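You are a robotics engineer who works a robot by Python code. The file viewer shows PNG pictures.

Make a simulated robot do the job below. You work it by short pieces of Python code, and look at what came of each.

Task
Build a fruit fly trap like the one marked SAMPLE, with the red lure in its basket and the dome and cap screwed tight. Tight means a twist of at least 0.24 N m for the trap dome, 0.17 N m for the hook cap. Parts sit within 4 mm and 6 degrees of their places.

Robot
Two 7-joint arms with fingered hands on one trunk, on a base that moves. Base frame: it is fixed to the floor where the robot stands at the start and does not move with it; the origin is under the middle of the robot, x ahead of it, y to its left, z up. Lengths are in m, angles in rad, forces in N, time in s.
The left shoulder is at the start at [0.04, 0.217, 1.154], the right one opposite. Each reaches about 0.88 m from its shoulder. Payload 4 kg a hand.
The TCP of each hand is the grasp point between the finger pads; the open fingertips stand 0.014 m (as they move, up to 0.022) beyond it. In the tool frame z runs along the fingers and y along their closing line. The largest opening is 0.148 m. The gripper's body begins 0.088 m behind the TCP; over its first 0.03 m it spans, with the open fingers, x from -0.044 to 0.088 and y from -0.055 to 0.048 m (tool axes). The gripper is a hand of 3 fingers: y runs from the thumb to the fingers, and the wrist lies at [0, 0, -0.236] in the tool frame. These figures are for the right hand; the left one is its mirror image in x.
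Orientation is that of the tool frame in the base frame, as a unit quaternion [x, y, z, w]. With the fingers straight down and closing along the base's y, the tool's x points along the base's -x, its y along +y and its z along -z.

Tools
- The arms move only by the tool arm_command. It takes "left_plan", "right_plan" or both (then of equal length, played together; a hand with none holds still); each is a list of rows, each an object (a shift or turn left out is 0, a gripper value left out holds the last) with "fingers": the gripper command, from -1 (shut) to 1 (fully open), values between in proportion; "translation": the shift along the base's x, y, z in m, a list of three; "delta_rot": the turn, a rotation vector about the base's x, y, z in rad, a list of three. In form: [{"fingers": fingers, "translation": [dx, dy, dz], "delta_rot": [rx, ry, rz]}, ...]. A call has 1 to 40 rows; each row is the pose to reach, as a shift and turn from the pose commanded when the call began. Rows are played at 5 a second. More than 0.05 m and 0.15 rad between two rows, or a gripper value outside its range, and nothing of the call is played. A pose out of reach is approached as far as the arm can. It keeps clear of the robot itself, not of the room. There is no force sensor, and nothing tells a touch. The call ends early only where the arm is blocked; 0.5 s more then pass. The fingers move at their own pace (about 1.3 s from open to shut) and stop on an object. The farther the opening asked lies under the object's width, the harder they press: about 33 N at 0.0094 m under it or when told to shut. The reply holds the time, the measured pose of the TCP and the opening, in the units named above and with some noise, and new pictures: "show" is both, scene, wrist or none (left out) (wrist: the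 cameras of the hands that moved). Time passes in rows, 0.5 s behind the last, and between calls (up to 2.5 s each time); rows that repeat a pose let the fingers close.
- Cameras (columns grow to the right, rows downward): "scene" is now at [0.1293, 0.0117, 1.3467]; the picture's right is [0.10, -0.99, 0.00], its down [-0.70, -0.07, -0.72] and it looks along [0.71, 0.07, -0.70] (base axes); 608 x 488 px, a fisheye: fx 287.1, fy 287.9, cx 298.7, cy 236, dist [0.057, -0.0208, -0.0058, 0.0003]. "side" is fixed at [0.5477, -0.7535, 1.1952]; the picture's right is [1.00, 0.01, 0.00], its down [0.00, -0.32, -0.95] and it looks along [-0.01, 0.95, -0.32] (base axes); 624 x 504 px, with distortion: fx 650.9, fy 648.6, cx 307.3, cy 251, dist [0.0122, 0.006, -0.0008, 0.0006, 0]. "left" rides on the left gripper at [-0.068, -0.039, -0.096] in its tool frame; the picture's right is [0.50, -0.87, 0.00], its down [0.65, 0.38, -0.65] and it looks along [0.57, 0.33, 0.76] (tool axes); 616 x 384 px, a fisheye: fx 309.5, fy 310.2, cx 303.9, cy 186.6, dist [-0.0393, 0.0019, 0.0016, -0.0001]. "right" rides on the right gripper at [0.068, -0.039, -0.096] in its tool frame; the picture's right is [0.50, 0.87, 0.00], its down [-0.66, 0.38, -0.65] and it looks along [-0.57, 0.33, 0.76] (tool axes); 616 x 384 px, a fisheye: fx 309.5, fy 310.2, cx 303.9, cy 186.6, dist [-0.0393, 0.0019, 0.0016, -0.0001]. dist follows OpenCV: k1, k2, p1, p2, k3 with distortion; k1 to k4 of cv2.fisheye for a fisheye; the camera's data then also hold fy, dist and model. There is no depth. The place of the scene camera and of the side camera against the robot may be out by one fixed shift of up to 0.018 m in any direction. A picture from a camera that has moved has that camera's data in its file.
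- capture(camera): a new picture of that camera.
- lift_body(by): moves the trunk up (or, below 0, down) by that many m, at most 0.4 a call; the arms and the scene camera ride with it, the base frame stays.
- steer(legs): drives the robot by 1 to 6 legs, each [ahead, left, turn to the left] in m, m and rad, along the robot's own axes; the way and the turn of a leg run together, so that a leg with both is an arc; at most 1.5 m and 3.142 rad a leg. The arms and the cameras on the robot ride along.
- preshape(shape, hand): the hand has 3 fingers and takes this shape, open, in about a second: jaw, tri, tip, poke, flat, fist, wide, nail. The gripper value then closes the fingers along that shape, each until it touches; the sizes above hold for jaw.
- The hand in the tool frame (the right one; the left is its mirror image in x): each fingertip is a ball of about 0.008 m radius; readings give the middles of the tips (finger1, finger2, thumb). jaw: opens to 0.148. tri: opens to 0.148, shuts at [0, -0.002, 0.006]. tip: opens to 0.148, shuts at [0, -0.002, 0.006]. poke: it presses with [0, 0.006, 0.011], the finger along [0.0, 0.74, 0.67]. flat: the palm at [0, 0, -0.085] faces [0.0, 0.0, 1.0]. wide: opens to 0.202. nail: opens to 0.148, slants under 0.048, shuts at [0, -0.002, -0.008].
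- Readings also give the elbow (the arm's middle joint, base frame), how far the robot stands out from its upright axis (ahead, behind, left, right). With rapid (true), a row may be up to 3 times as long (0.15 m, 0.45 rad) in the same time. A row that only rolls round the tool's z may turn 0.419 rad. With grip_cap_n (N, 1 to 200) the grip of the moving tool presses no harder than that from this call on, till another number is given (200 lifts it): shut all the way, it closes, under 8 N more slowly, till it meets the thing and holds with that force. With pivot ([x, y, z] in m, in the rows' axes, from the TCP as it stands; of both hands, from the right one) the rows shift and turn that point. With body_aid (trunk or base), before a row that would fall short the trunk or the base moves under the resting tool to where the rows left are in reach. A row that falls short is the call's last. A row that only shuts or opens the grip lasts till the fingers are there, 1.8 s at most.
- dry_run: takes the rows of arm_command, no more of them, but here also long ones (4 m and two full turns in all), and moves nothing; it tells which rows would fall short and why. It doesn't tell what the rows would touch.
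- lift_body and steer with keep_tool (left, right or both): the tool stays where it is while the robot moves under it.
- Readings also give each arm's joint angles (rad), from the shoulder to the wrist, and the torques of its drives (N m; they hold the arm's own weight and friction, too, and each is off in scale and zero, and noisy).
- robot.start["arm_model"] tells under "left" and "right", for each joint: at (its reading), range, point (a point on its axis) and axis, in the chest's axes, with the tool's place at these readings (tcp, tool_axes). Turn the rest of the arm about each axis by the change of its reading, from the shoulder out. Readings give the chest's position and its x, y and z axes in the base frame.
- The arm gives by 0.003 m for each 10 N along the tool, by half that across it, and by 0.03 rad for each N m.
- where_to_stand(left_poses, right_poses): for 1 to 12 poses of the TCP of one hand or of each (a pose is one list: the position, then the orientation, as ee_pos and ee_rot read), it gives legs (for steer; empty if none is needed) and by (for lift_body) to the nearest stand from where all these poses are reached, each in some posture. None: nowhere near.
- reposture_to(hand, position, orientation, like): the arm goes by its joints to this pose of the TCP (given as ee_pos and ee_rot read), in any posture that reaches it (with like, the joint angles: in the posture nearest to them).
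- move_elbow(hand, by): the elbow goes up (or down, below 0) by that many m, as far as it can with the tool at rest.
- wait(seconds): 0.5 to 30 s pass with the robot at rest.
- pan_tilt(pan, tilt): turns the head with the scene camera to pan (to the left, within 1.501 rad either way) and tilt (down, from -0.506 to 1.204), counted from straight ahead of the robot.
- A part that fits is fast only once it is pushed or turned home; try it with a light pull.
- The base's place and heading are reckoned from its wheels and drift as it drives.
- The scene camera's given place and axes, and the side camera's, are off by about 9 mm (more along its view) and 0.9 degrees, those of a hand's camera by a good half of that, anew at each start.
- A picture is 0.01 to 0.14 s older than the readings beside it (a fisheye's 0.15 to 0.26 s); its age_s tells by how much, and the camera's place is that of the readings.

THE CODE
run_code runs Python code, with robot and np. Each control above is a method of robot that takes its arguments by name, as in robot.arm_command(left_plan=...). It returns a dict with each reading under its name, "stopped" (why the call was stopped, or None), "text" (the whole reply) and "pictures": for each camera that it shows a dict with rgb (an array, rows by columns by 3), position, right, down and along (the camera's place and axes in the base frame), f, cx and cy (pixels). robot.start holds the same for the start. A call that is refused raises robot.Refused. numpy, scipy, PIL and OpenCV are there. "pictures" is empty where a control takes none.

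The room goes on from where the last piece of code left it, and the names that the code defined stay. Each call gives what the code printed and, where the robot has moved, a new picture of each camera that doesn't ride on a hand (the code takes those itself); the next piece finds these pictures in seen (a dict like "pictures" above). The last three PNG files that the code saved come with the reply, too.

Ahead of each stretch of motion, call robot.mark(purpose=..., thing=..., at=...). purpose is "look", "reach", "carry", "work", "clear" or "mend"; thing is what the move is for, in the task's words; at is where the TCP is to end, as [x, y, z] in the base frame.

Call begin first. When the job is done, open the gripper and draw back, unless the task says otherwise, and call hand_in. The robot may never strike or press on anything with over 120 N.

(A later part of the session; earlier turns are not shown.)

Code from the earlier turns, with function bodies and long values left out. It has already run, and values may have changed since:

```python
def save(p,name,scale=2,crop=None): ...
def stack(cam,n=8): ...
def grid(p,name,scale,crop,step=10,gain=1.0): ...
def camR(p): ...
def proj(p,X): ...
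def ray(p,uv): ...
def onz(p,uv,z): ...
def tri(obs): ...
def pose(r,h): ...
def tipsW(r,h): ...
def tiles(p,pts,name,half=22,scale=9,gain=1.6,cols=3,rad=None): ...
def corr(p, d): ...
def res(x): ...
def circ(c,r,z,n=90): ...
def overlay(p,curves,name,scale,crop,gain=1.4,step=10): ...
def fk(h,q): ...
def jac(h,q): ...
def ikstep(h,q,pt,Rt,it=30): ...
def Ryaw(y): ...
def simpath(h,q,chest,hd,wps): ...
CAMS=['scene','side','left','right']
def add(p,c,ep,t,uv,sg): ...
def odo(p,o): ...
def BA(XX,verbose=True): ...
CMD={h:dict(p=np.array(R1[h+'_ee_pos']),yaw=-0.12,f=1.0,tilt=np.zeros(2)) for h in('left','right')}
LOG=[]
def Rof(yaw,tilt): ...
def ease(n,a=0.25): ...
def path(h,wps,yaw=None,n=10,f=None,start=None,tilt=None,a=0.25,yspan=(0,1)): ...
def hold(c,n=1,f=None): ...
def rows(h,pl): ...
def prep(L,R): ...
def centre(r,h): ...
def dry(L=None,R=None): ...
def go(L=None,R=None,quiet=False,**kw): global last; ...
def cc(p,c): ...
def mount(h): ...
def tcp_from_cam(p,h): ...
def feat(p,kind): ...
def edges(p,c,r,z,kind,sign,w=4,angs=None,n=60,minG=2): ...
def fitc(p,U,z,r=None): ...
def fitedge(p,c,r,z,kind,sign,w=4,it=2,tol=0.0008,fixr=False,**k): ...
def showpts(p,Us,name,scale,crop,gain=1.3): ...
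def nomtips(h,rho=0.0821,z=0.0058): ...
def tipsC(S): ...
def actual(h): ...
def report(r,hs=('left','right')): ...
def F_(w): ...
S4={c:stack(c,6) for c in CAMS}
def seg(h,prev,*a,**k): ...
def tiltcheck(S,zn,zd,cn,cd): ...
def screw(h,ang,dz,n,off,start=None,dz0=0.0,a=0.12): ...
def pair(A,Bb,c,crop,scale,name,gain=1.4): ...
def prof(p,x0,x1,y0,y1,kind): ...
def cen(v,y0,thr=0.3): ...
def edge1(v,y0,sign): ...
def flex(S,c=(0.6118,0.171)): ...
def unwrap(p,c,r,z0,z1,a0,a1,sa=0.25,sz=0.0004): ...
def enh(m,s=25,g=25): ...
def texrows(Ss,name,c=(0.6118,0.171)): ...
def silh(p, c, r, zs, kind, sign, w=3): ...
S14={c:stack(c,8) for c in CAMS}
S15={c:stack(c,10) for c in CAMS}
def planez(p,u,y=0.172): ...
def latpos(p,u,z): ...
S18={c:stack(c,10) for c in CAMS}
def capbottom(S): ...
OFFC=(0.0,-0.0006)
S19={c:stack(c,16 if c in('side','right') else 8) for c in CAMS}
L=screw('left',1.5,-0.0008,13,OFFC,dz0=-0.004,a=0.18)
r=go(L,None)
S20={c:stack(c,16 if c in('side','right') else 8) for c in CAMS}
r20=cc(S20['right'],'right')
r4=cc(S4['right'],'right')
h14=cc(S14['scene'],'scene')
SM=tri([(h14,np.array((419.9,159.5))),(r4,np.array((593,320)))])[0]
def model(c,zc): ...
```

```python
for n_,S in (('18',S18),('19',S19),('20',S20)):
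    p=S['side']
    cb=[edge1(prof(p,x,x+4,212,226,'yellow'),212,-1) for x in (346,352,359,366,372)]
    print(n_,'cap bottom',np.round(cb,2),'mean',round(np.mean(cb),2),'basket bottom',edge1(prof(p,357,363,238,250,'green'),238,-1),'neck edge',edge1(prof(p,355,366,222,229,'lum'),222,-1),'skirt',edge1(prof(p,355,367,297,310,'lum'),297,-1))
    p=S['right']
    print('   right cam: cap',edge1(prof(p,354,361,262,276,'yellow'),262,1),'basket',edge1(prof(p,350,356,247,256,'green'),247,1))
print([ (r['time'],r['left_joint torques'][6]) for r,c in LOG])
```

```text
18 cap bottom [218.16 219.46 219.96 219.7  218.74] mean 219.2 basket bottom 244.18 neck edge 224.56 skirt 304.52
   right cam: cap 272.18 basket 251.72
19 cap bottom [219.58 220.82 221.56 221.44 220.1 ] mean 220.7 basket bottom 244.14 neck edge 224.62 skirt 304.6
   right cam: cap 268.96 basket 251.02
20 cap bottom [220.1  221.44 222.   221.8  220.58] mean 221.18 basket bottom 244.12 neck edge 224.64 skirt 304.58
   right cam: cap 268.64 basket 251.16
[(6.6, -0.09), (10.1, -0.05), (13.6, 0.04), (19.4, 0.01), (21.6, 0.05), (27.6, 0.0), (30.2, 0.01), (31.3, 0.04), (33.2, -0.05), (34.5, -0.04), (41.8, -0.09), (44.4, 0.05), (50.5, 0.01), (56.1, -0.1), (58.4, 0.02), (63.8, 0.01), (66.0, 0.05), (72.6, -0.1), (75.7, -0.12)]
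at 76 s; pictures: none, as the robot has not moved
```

```python
c=CMD['left']
L=path('left',[c['p']+[0,0,0.0105]],n=2,a=0.1)
L+=hold(L[-1],1,F_(0.064))
b=L[-1]; s_=ease(15,0.12)
L+=[dict(b,yaw=b['yaw']+5.4*x) for x in s_]
print(np.diff([w['yaw'] for w in L]).max())
L+=hold(L[-1],2,F_(0.036))
robot.mark(purpose="reach",thing="new grip on the hook cap to screw it further",at=list(L[-1]['p']))
r=go(L,None); R21=r
print(r['left_fingertips'])
S21={c:stack(c,8) for c in CAMS}
pair(S20,S21,'left',(200,0,410,300),3.5,'a.png');pair(S20,S21,'side',(325,150,400,255),10,'b.png')
def capv(S): return round(np.mean([edge1(prof(S['side'],x,x+4,212,228,'yellow'),212,-1) for x in (346,352,359,366,372)]),2)
print(capv(S20),capv(S21))
```

```text
0.4090909090909096
t 82.0 stopped None
left pos [0.6106 0.1724 0.9957] err mm [ 0.3  0.5 -0.5] yaw 3.68 yawerr -0.0019 tilt [0.0018 0.0016] w 0.0479 tipc [-0.2  0.7  4.4] rho 29.6
    q [1.529, 0.426, -1.248, 1.897, -2.412, 2.388, 2.801] tq [13.19, -0.11, 6.71, 0.33, 0.08, -0.01, 0.0]
[[-0.0259, 0.0154, 0.0045], [0.0257, 0.015, 0.0051], [0.0005, -0.0289, 0.0037]]
221.18 220.92
at 82 s; pictures: scene, side, a.png, b.png
```

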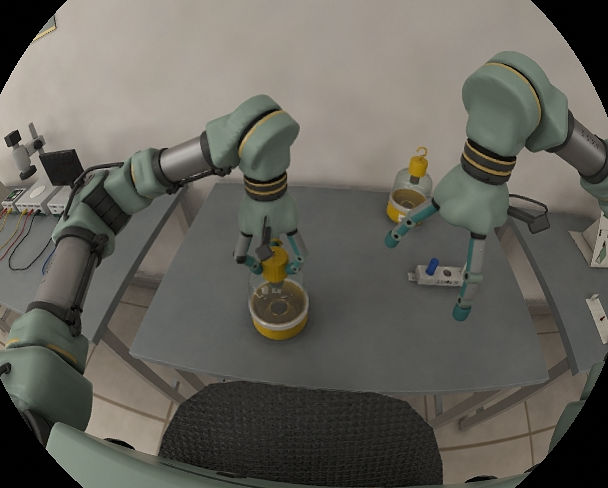

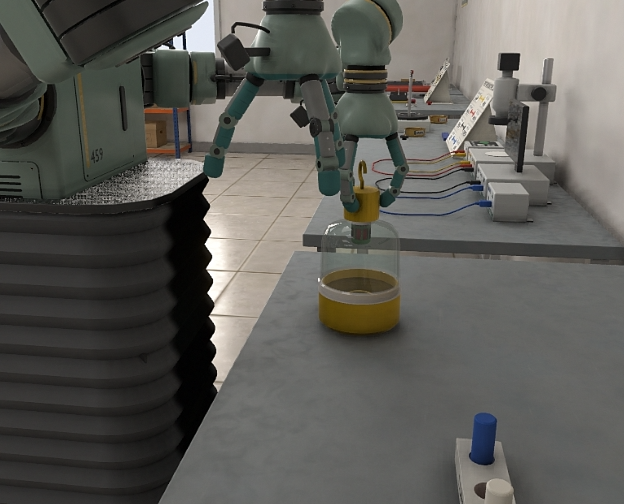

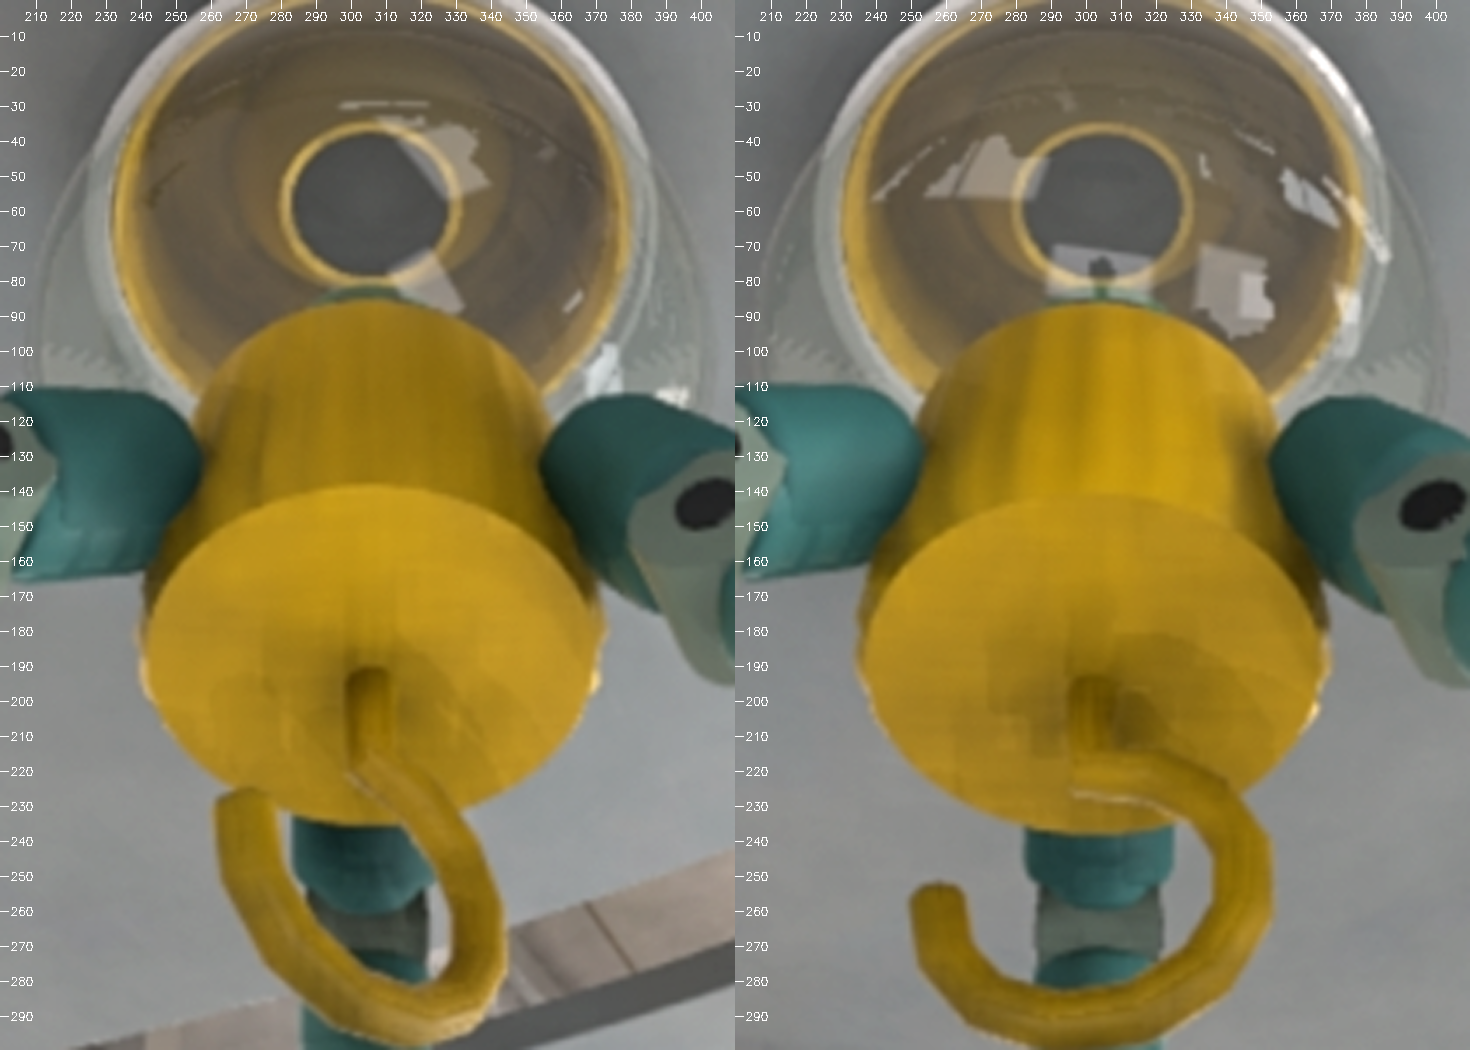

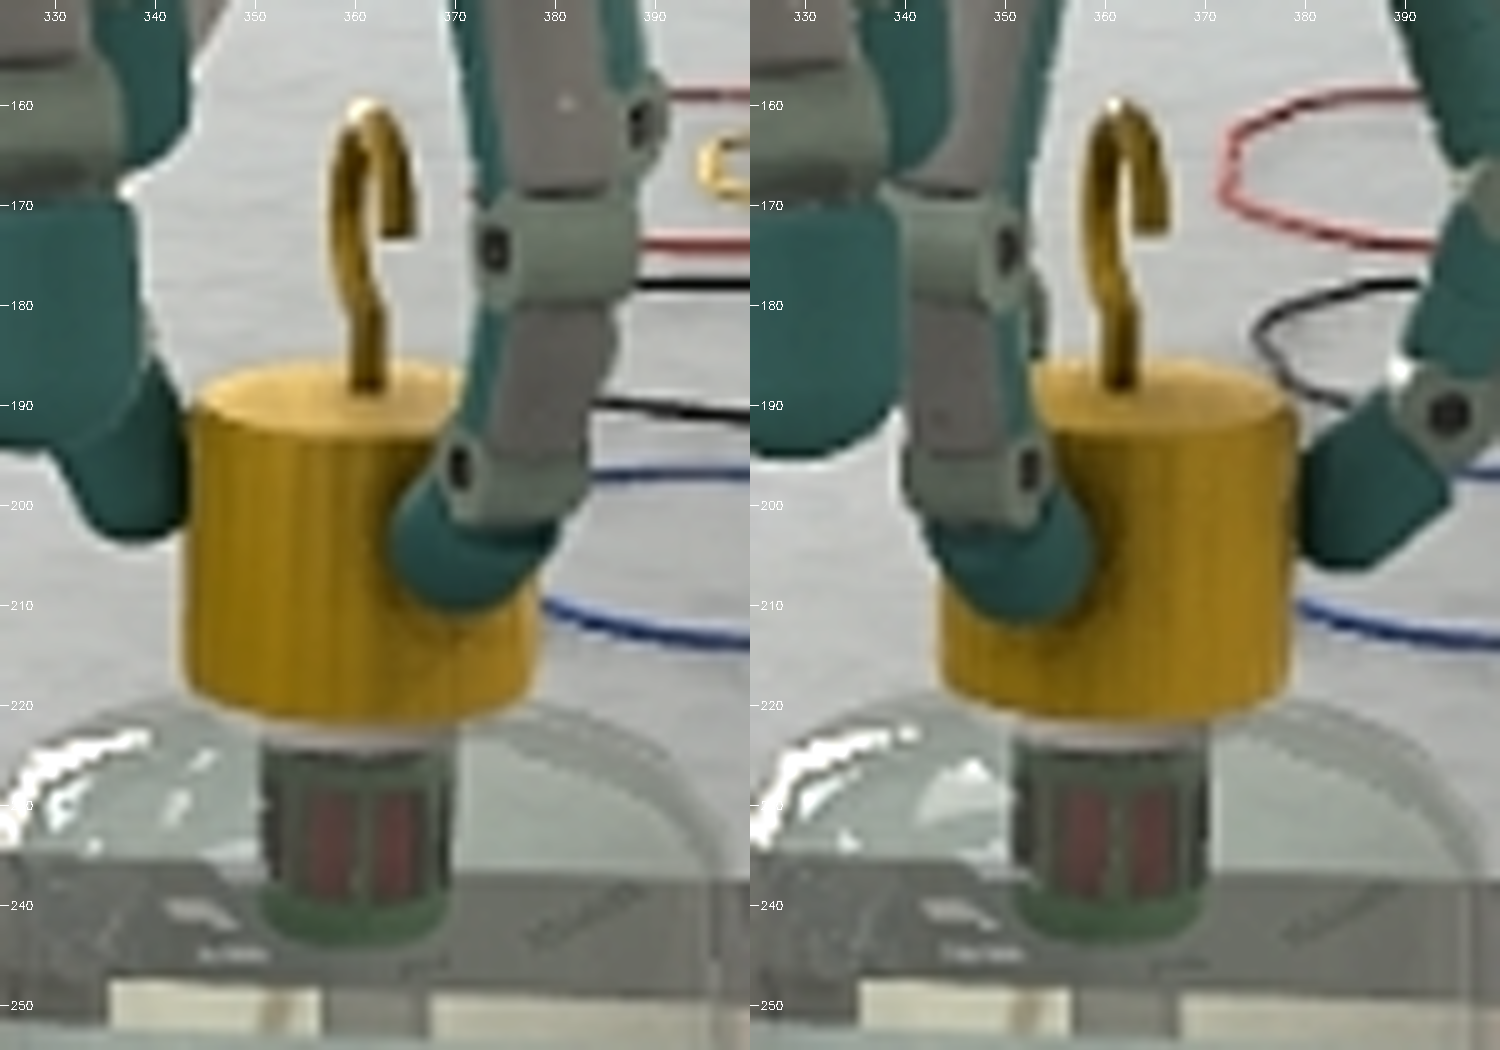

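```python
OFFC=(0.0,0.0003)
L=screw('left',4.1,-0.002,32,OFFC,dz0=-0.012,a=0.12)
robot.mark(purpose="work",thing="screw the hook cap tight",at=list(L[-1]['p']))
r=go(L,None); R22=r
print(r['left_fingertips'],r['left_ee_rot'])
S22={c:stack(c,10) for c in CAMS}
pair(S21,S22,'left',(200,0,410,300),3.5,'a.png');pair(S21,S22,'side',(325,150,400,255),10,'b.png');pair(S21,S22,'right',(300,160,400,340),7,'c.png')
print(capv(S21),capv(S22))
```

```text
t 88.8 stopped None
left pos [0.6099 0.1735 0.9913] err mm [-0.3  2.1  9.1] yaw -0.42 yawerr 0.0029 tilt [-0.0019 -0.002 ] w 0.0498 tipc [-0.2  0.3  3.5] rho 29.2
    q [1.881, 0.45, -1.744, 1.897, -1.857, 1.744, -0.995] tq [7.49, -2.28, 2.15, 0.04, -0.21, -0.75, -0.06]
[[-0.0246, 0.0164, 0.0035], [0.0254, 0.0144, 0.0034], [0.0005, -0.0289, 0.0037]] [0.206, 0.978, -0.001, 0.001]
220.92 222.45
at 89 s; pictures: scene, side, a.png, b.png, c.png
```

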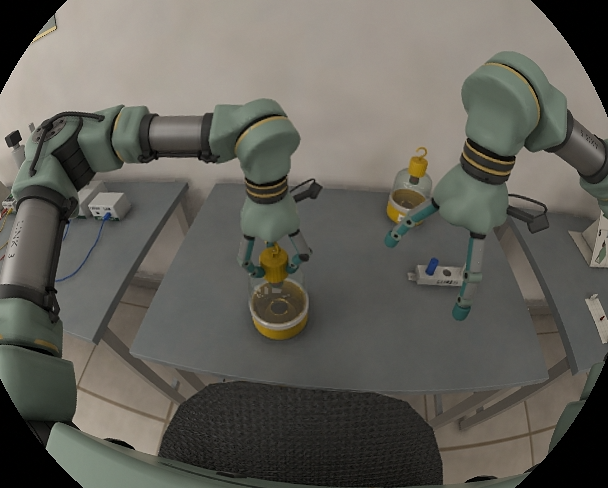

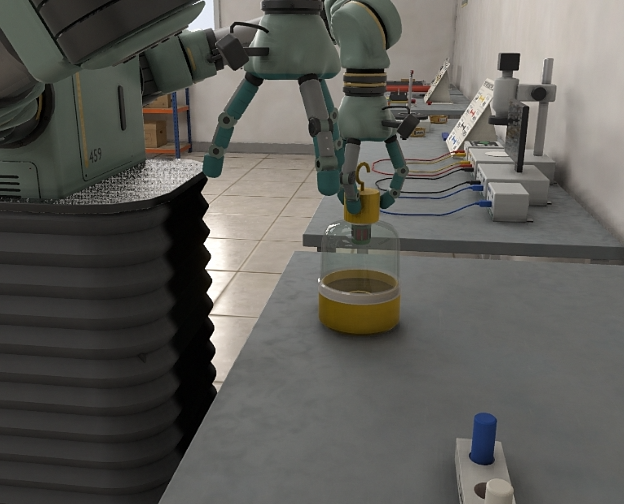

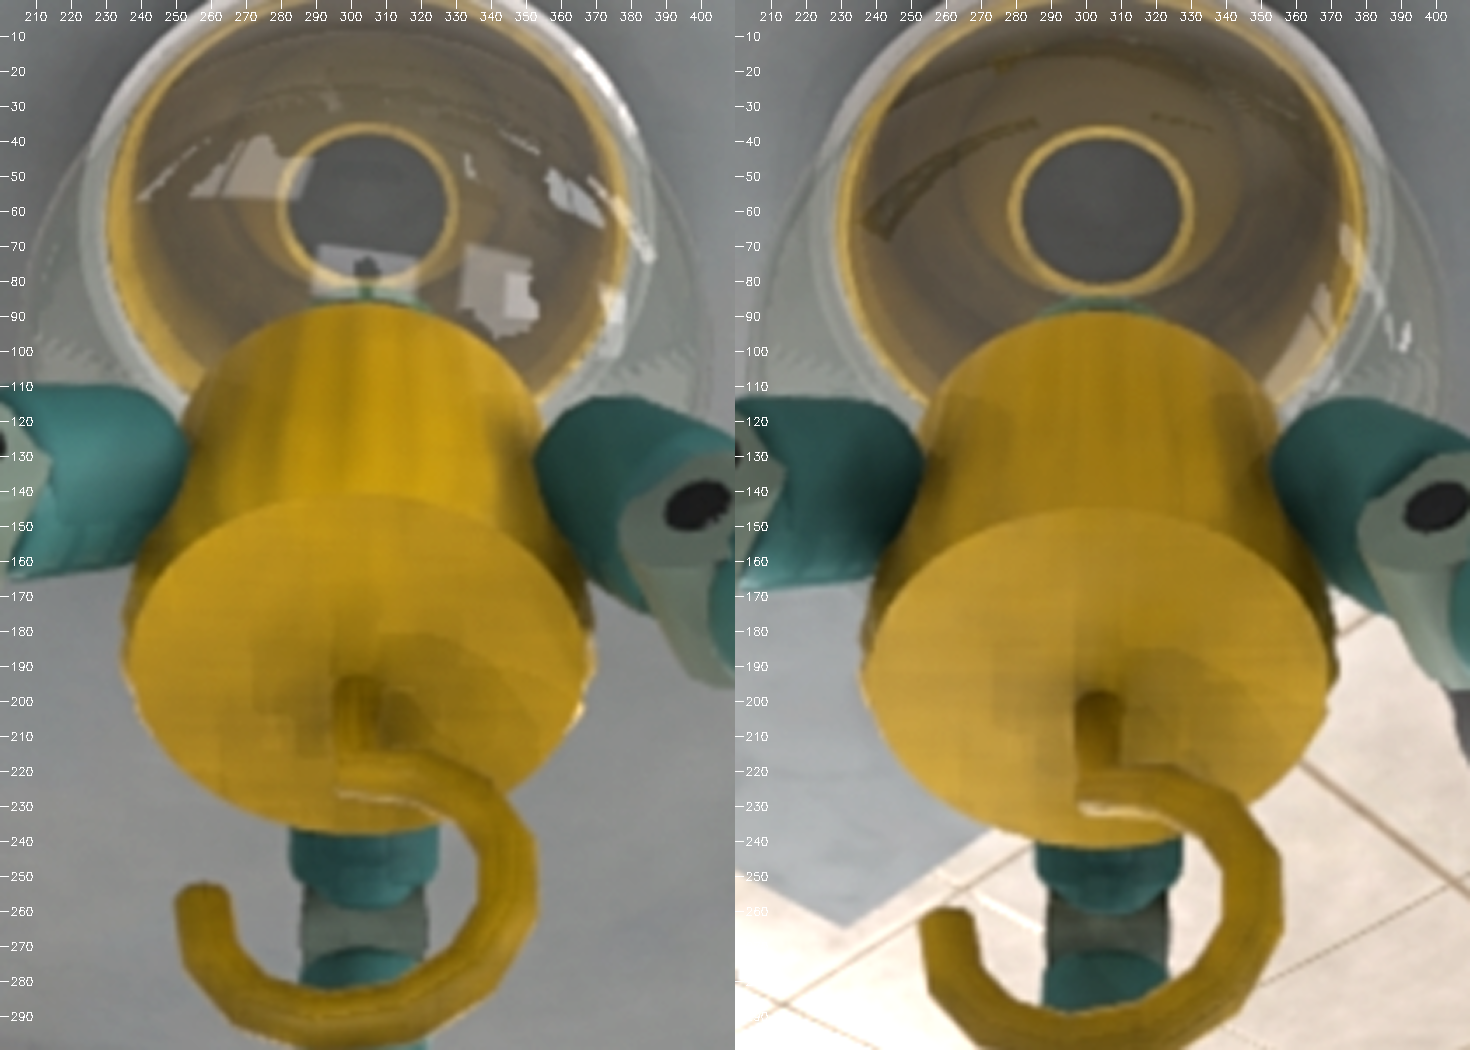

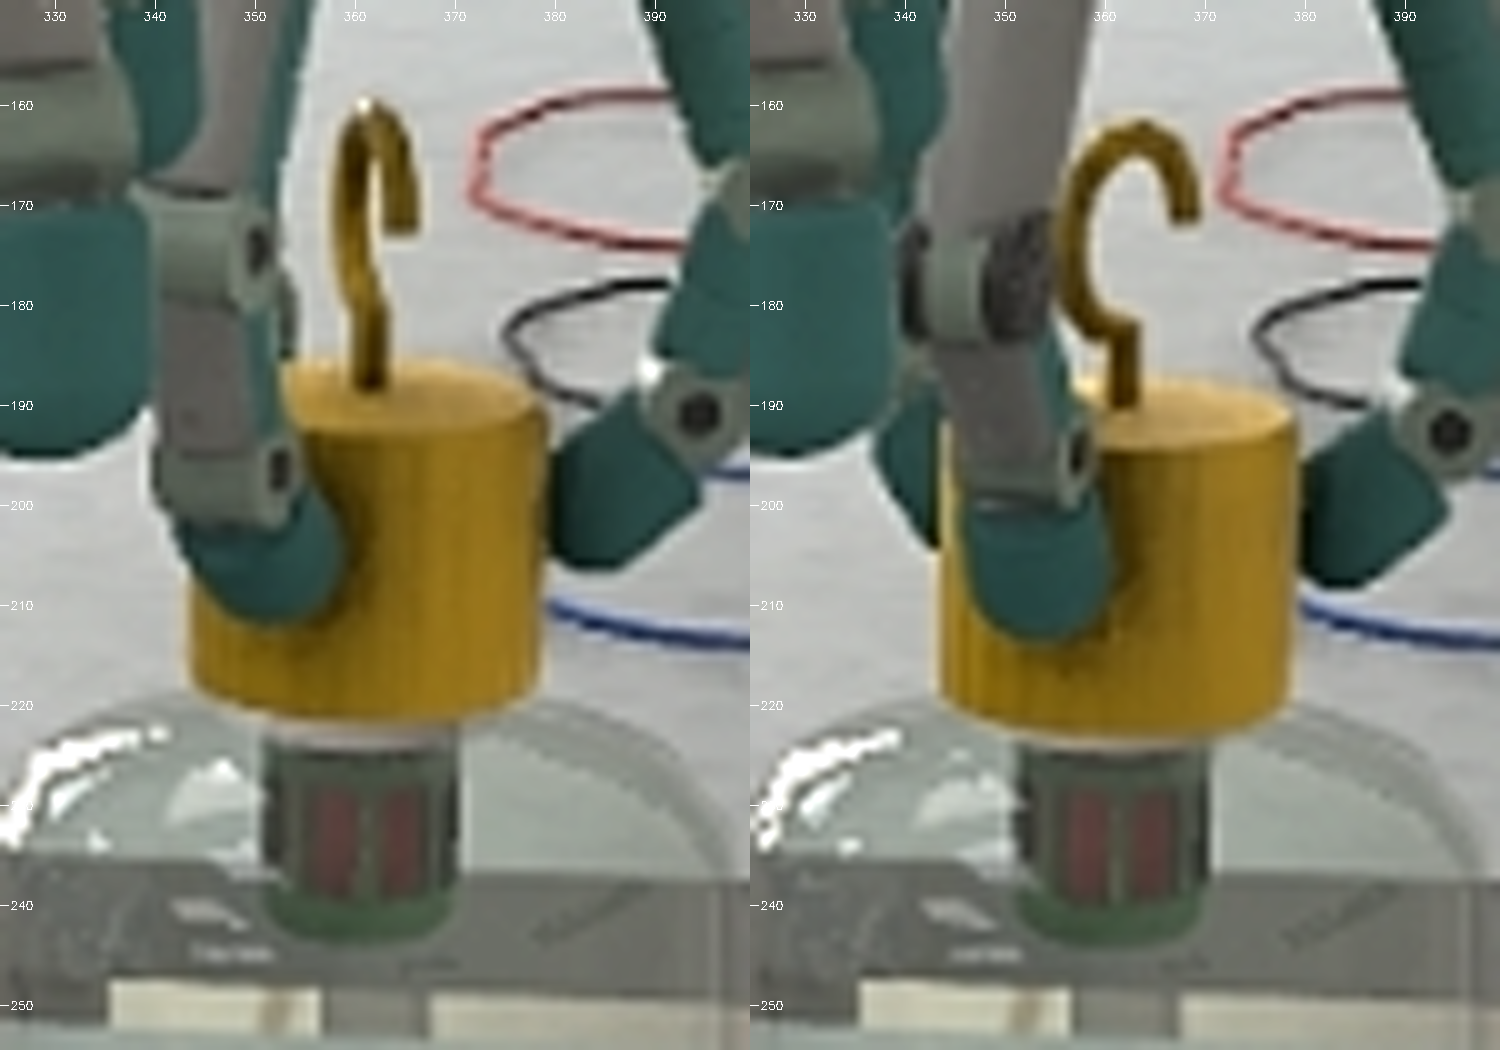

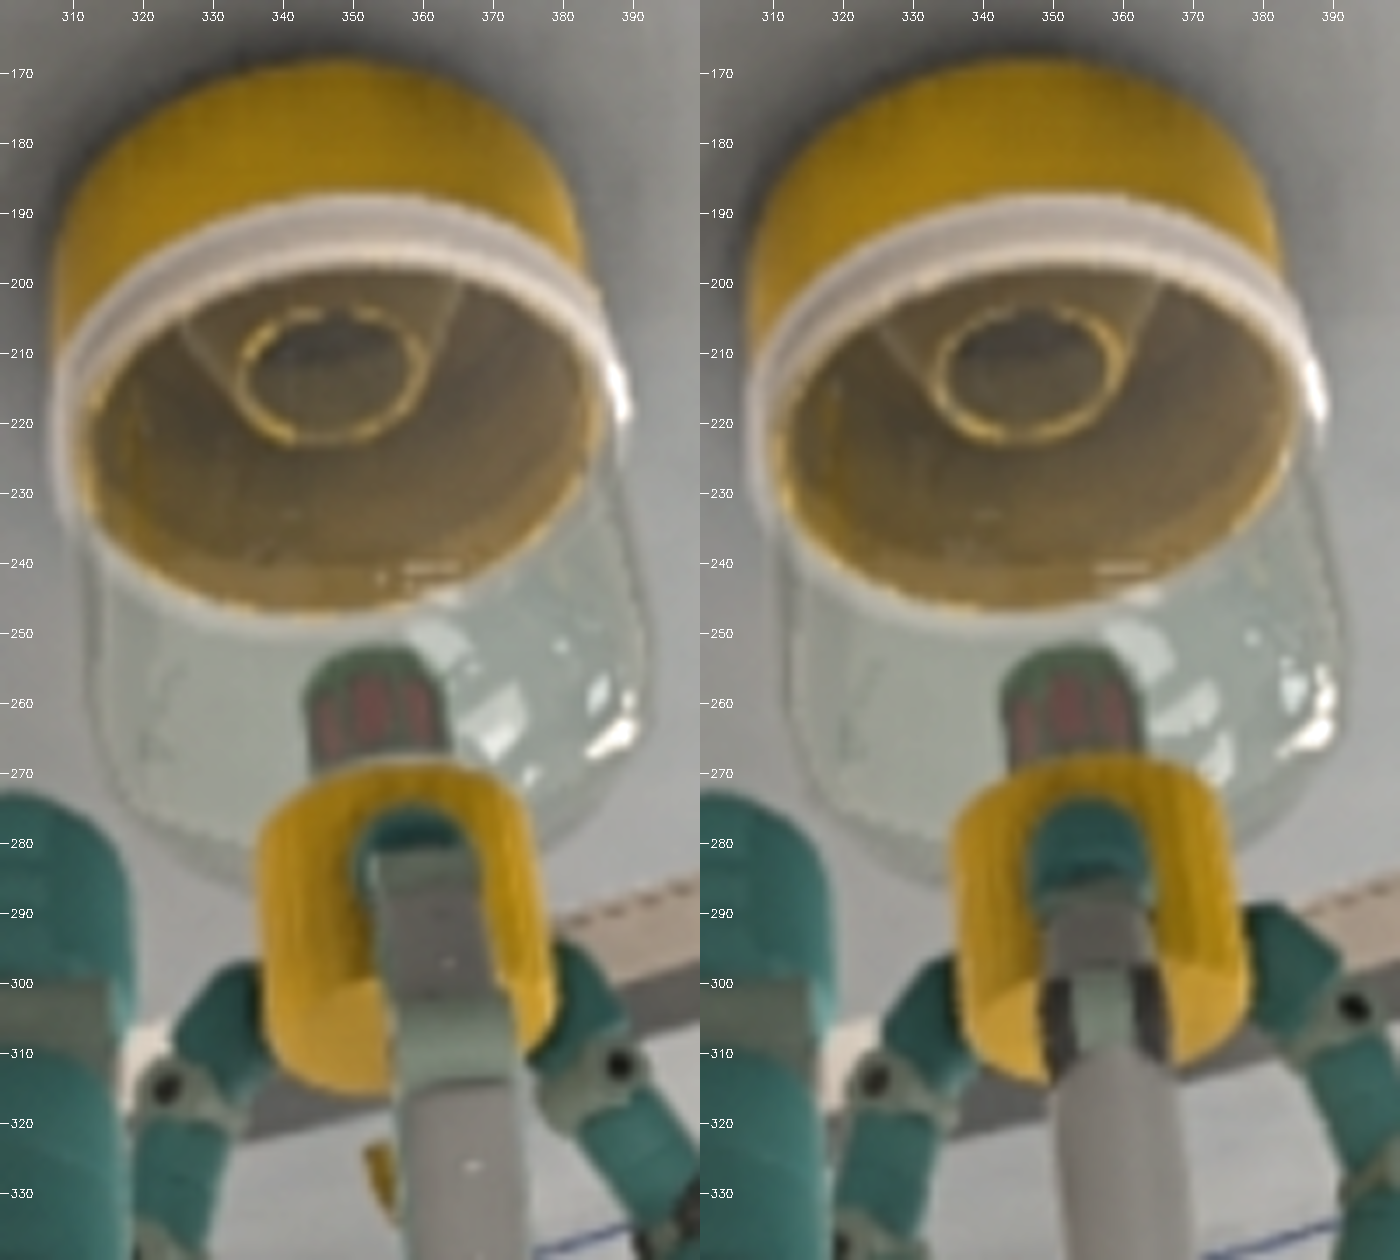

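```python
L=screw('left',1.85,-0.001,15,OFFC,dz0=-0.0025,a=0.15)
robot.mark(purpose="work",thing="screw the hook cap tight",at=list(L[-1]['p']))
r=go(L,None); R23=r
print(r['left_fingertips'],r['left_ee_rot'])
S23={c:stack(c,10) for c in CAMS}
pair(S22,S23,'left',(200,0,410,320),3.5,'a.png');pair(S22,S23,'side',(325,150,400,255),10,'b.png');pair(S22,S23,'right',(300,160,400,340),7,'c.png')
print(capv(S22),capv(S23))
```

```text
t 92.1 stopped None
left pos [0.6106 0.1717 0.9903] err mm [ 0.5 -0.1 11.6] yaw -2.27 yawerr 0.0058 tilt [-0.0016 -0.0038] w 0.0501 tipc [0.6 0.7 3.7] rho 29.6
    q [1.969, 0.431, -1.866, 1.899, -1.745, 1.606, -2.813] tq [6.86, -3.57, 1.12, 1.35, 0.46, -0.67, -0.08]
[[-0.0246, 0.0164, 0.0035], [0.0272, 0.0138, 0.0039], [0.0005, -0.0289, 0.0037]] [0.905, 0.424, 0.001, 0.002]
222.45 223.04
at 92 s; pictures: scene, side, a.png, b.png, c.png
```

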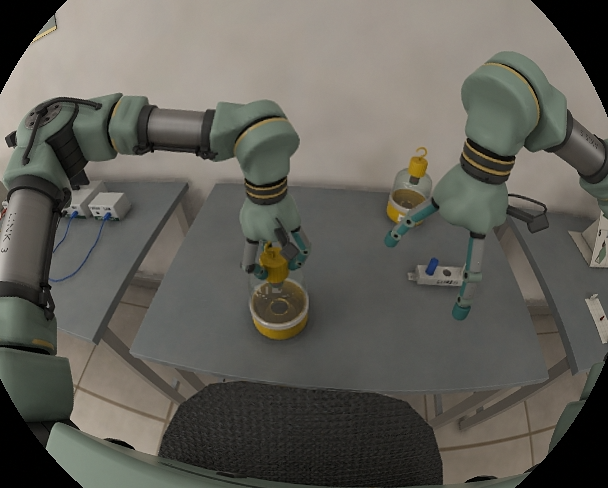

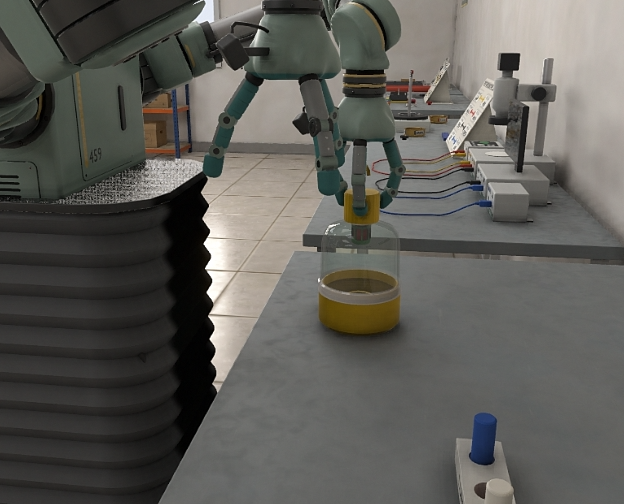

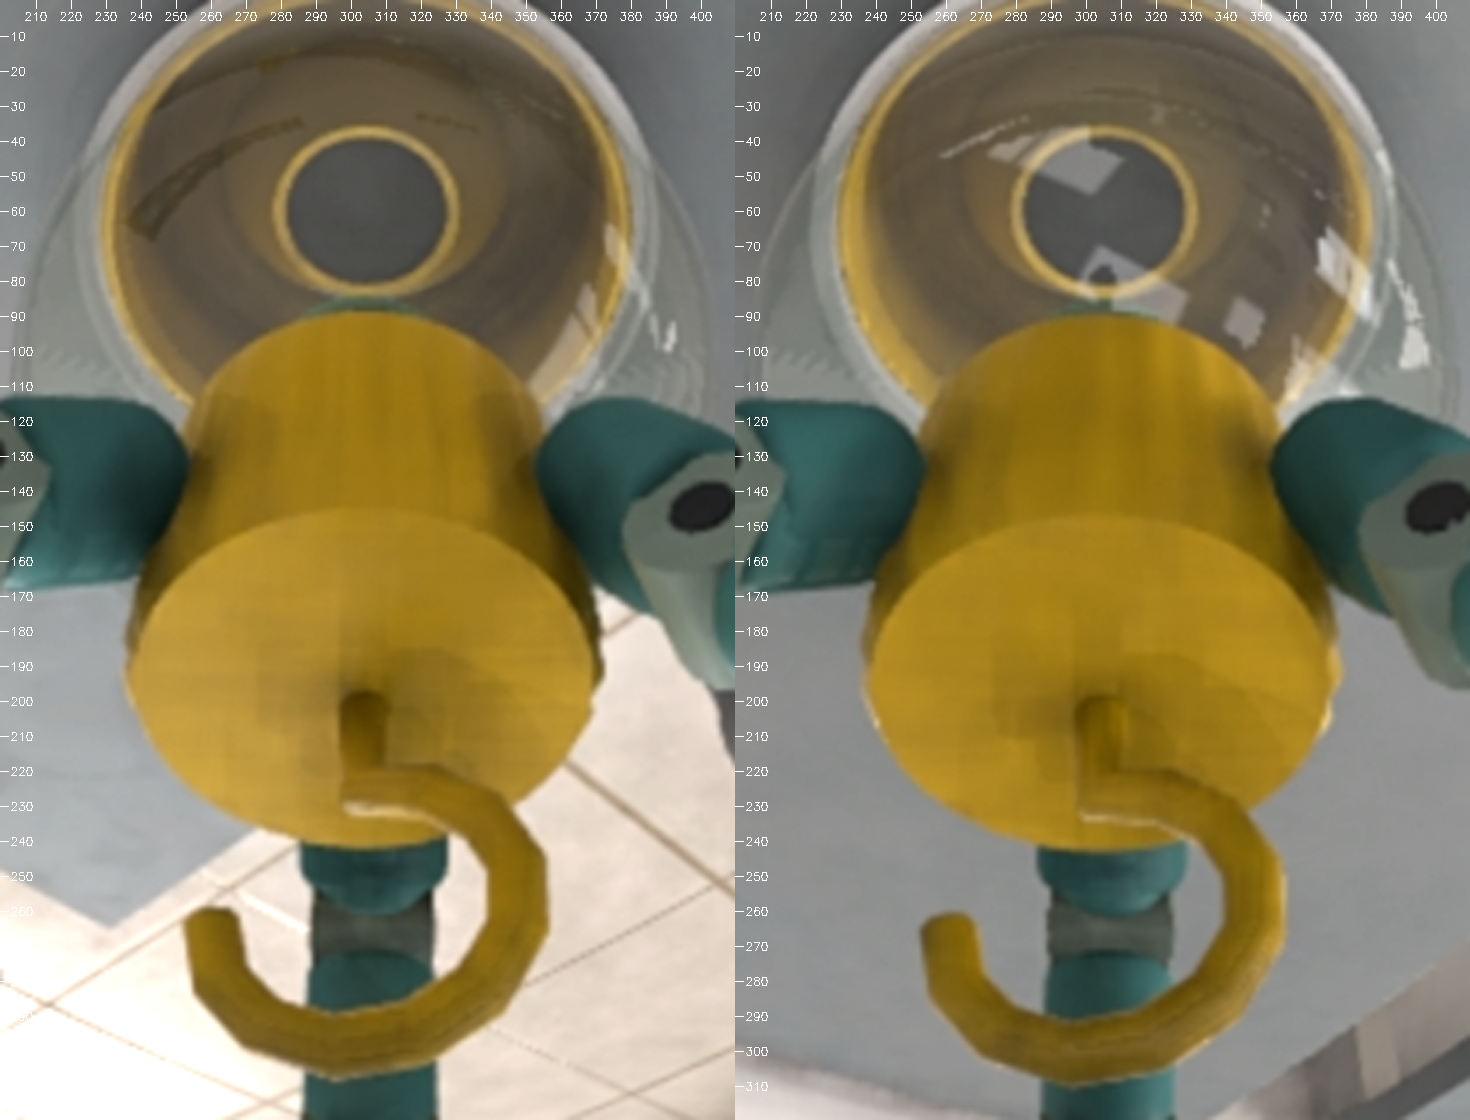

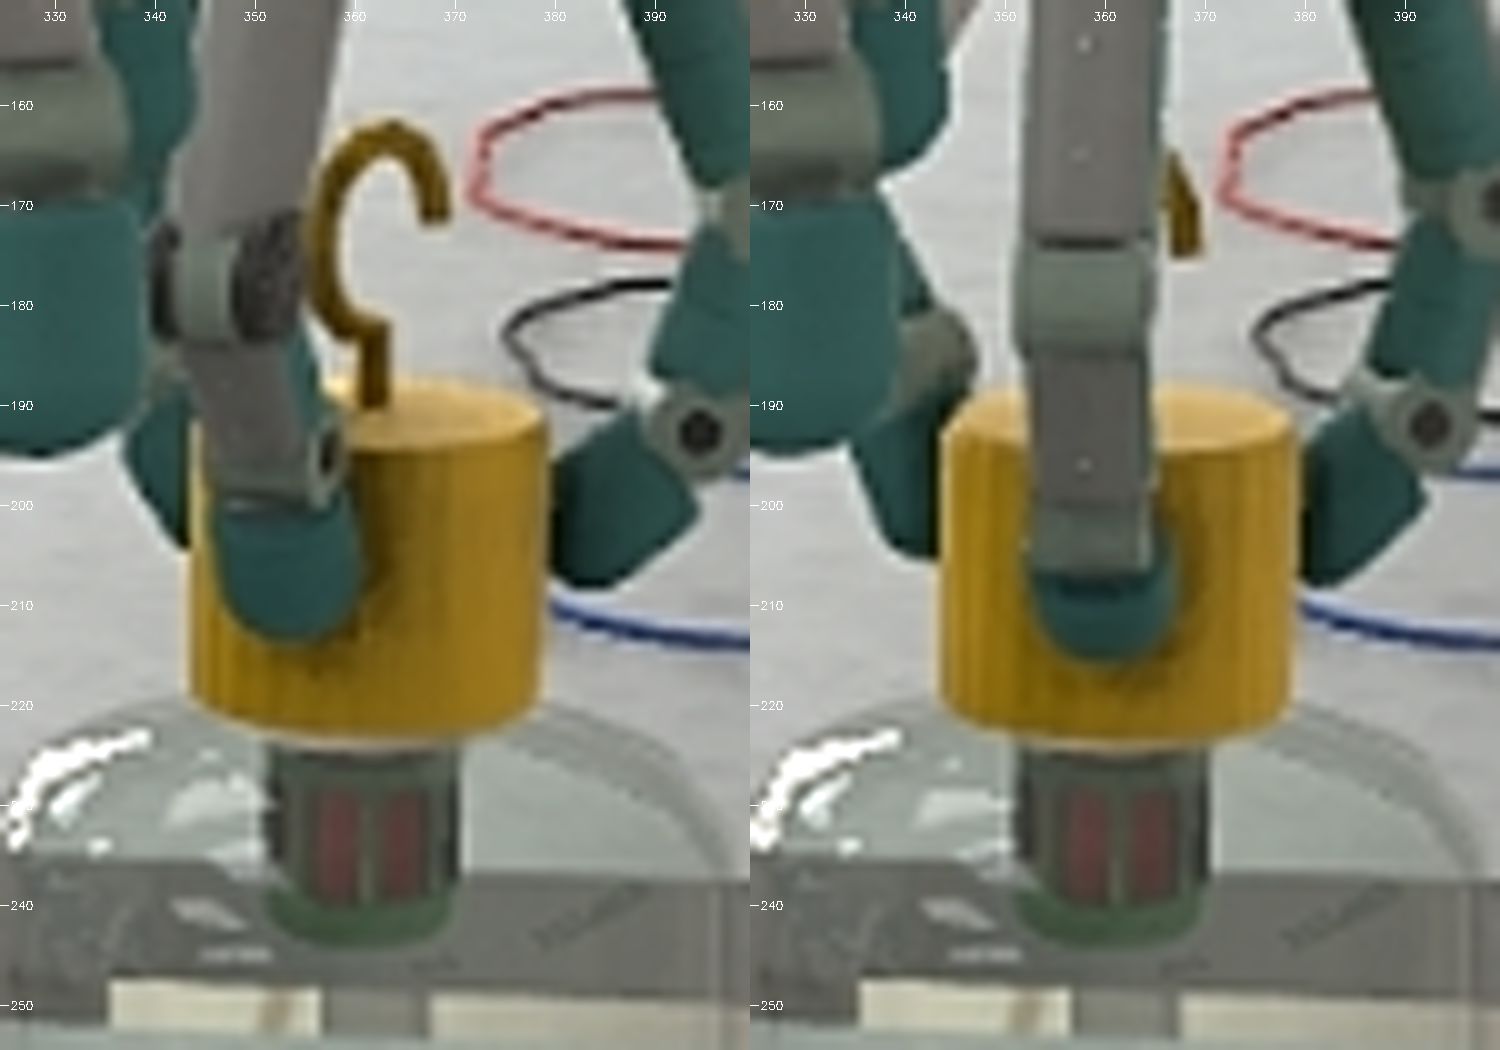

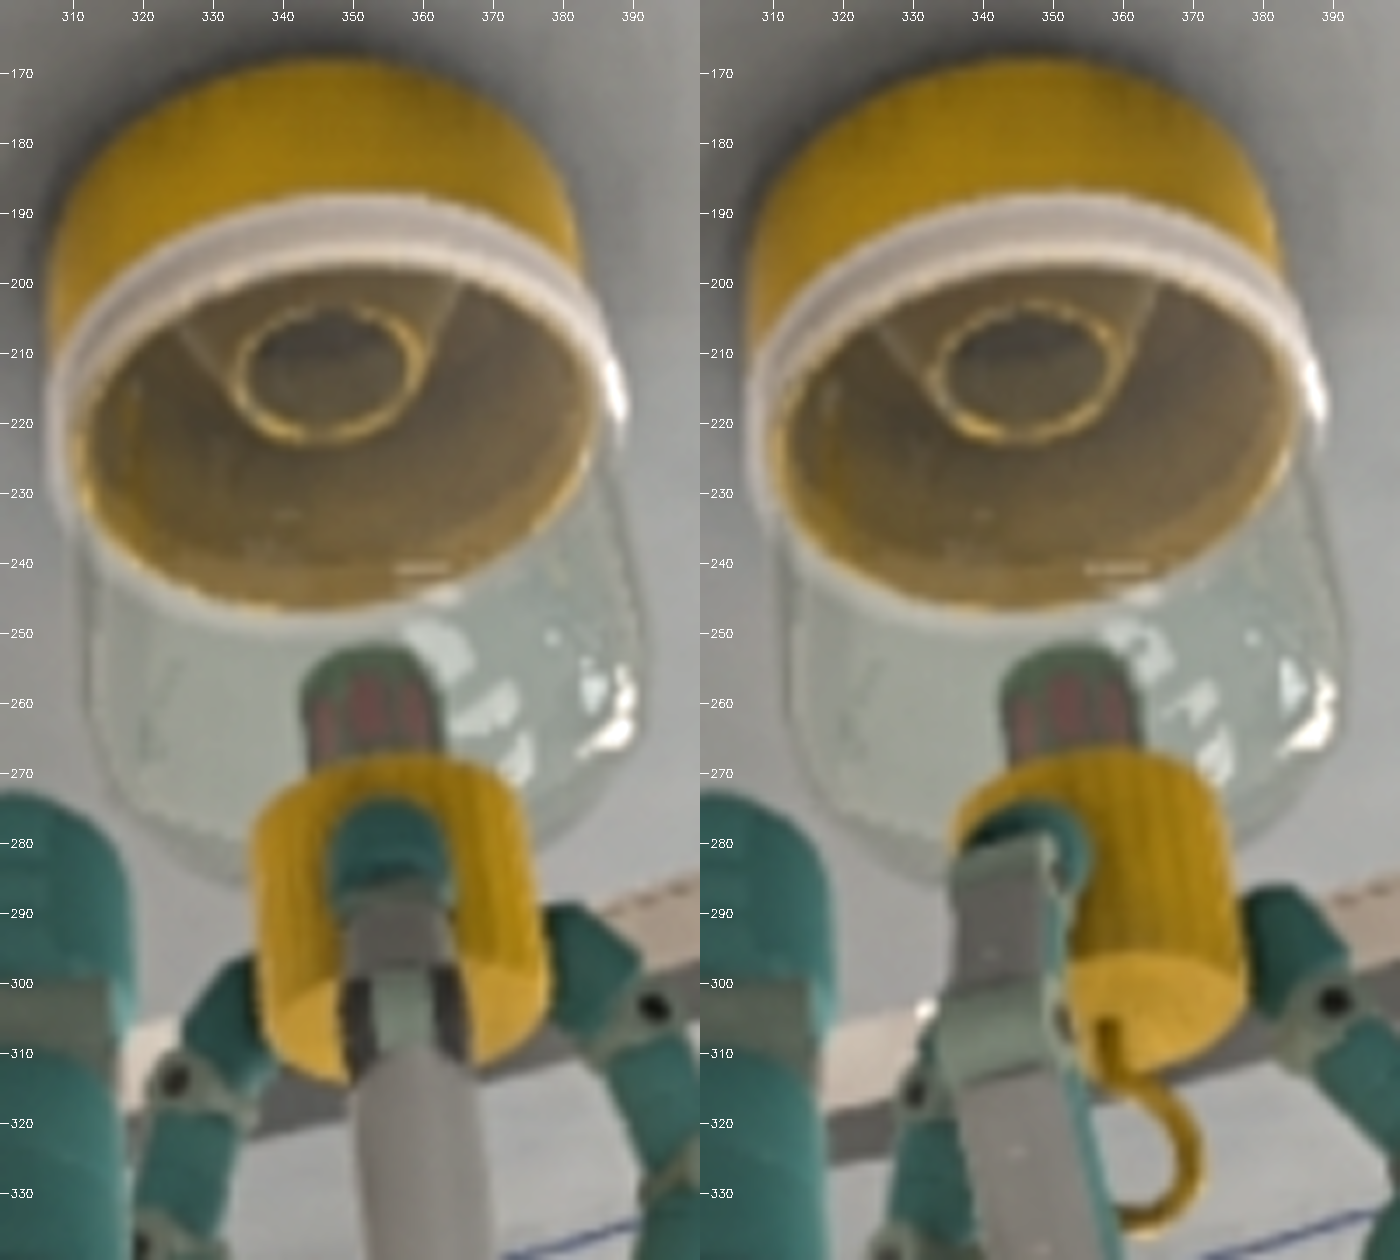

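```python
c=CMD['left']
L=path('left',[c['p']+[0,0,0.0145]],n=2,a=0.1)
L+=hold(L[-1],1,F_(0.064))
b=L[-1]; s_=ease(12,0.12)
L+=[dict(b,yaw=b['yaw']+4.3*x) for x in s_]
print(np.diff([w['yaw'] for w in L]).max())
L+=hold(L[-1],2,F_(0.036))
robot.mark(purpose="reach",thing="new grip on the hook cap to screw it further",at=list(L[-1]['p']))
r=go(L,None); R24=r
print(r['left_fingertips'])
S24={c:stack(c,8) for c in CAMS}
print(capv(S24))
ce=centre(r,'left')[0]
if abs(r['left_gripper_width']-0.048)<0.004 and np.hypot(*ce[:2])<0.002 and not r['stopped']:
    L=screw('left',1.7,-0.0008,14,(0,0),dz0=-0.0135,a=0.15)
    robot.mark(purpose="work",thing="screw the hook cap tight",at=list(L[-1]['p']))
    r=go(L,None); R25=r
    print(r['left_fingertips'],r['left_ee_rot'])
    S25={c:stack(c,10) for c in CAMS}
    pair(S24,S25,'left',(200,0,410,320),3.5,'a.png');pair(S24,S25,'side',(325,150,400,255),10,'b.png');pair(S24,S25,'right',(300,160,400,340),7,'c.png')
    print(capv(S25))
```

```text
0.4071969696969706
t 97.5 stopped None
left pos [0.611  0.171  0.9948] err mm [ 0.8 -0.8  1.6] yaw 2.03 yawerr 0.0001 tilt [-0.0065  0.0006] w 0.0488 tipc [0.1 1.  4.2] rho 29.9
    q [1.723, 0.463, -1.511, 1.899, -2.072, 2.011, 1.36] tq [13.02, -0.12, 6.97, -0.94, 0.04, -0.01, -0.03]
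[[-0.0255, 0.0163, 0.0042], [0.0263, 0.0154, 0.0048], [0.0005, -0.0289, 0.0037]]
222.74
t 100.7 stopped None
left pos [0.6115 0.1721 0.9901] err mm [ 1.4  0.3 11.2] yaw 0.33 yawerr 0.0102 tilt [-0.0122  0.0007] w 0.0504 tipc [3.3 0.5 3.6] rho 29.5
    q [1.845, 0.461, -1.693, 1.897, -1.895, 1.785, -0.253] tq [7.14, -2.08, 0.31, 1.21, 0.2, 0.1, -0.53]
[[-0.0192, 0.0197, 0.0031], [0.0318, 0.0081, 0.0039], [0.0005, -0.0289, 0.0037]] [-0.169, 0.986, -0.006, -0.001]
223.83
at 101 s; pictures: scene, side, a.png, b.png, c.png
```

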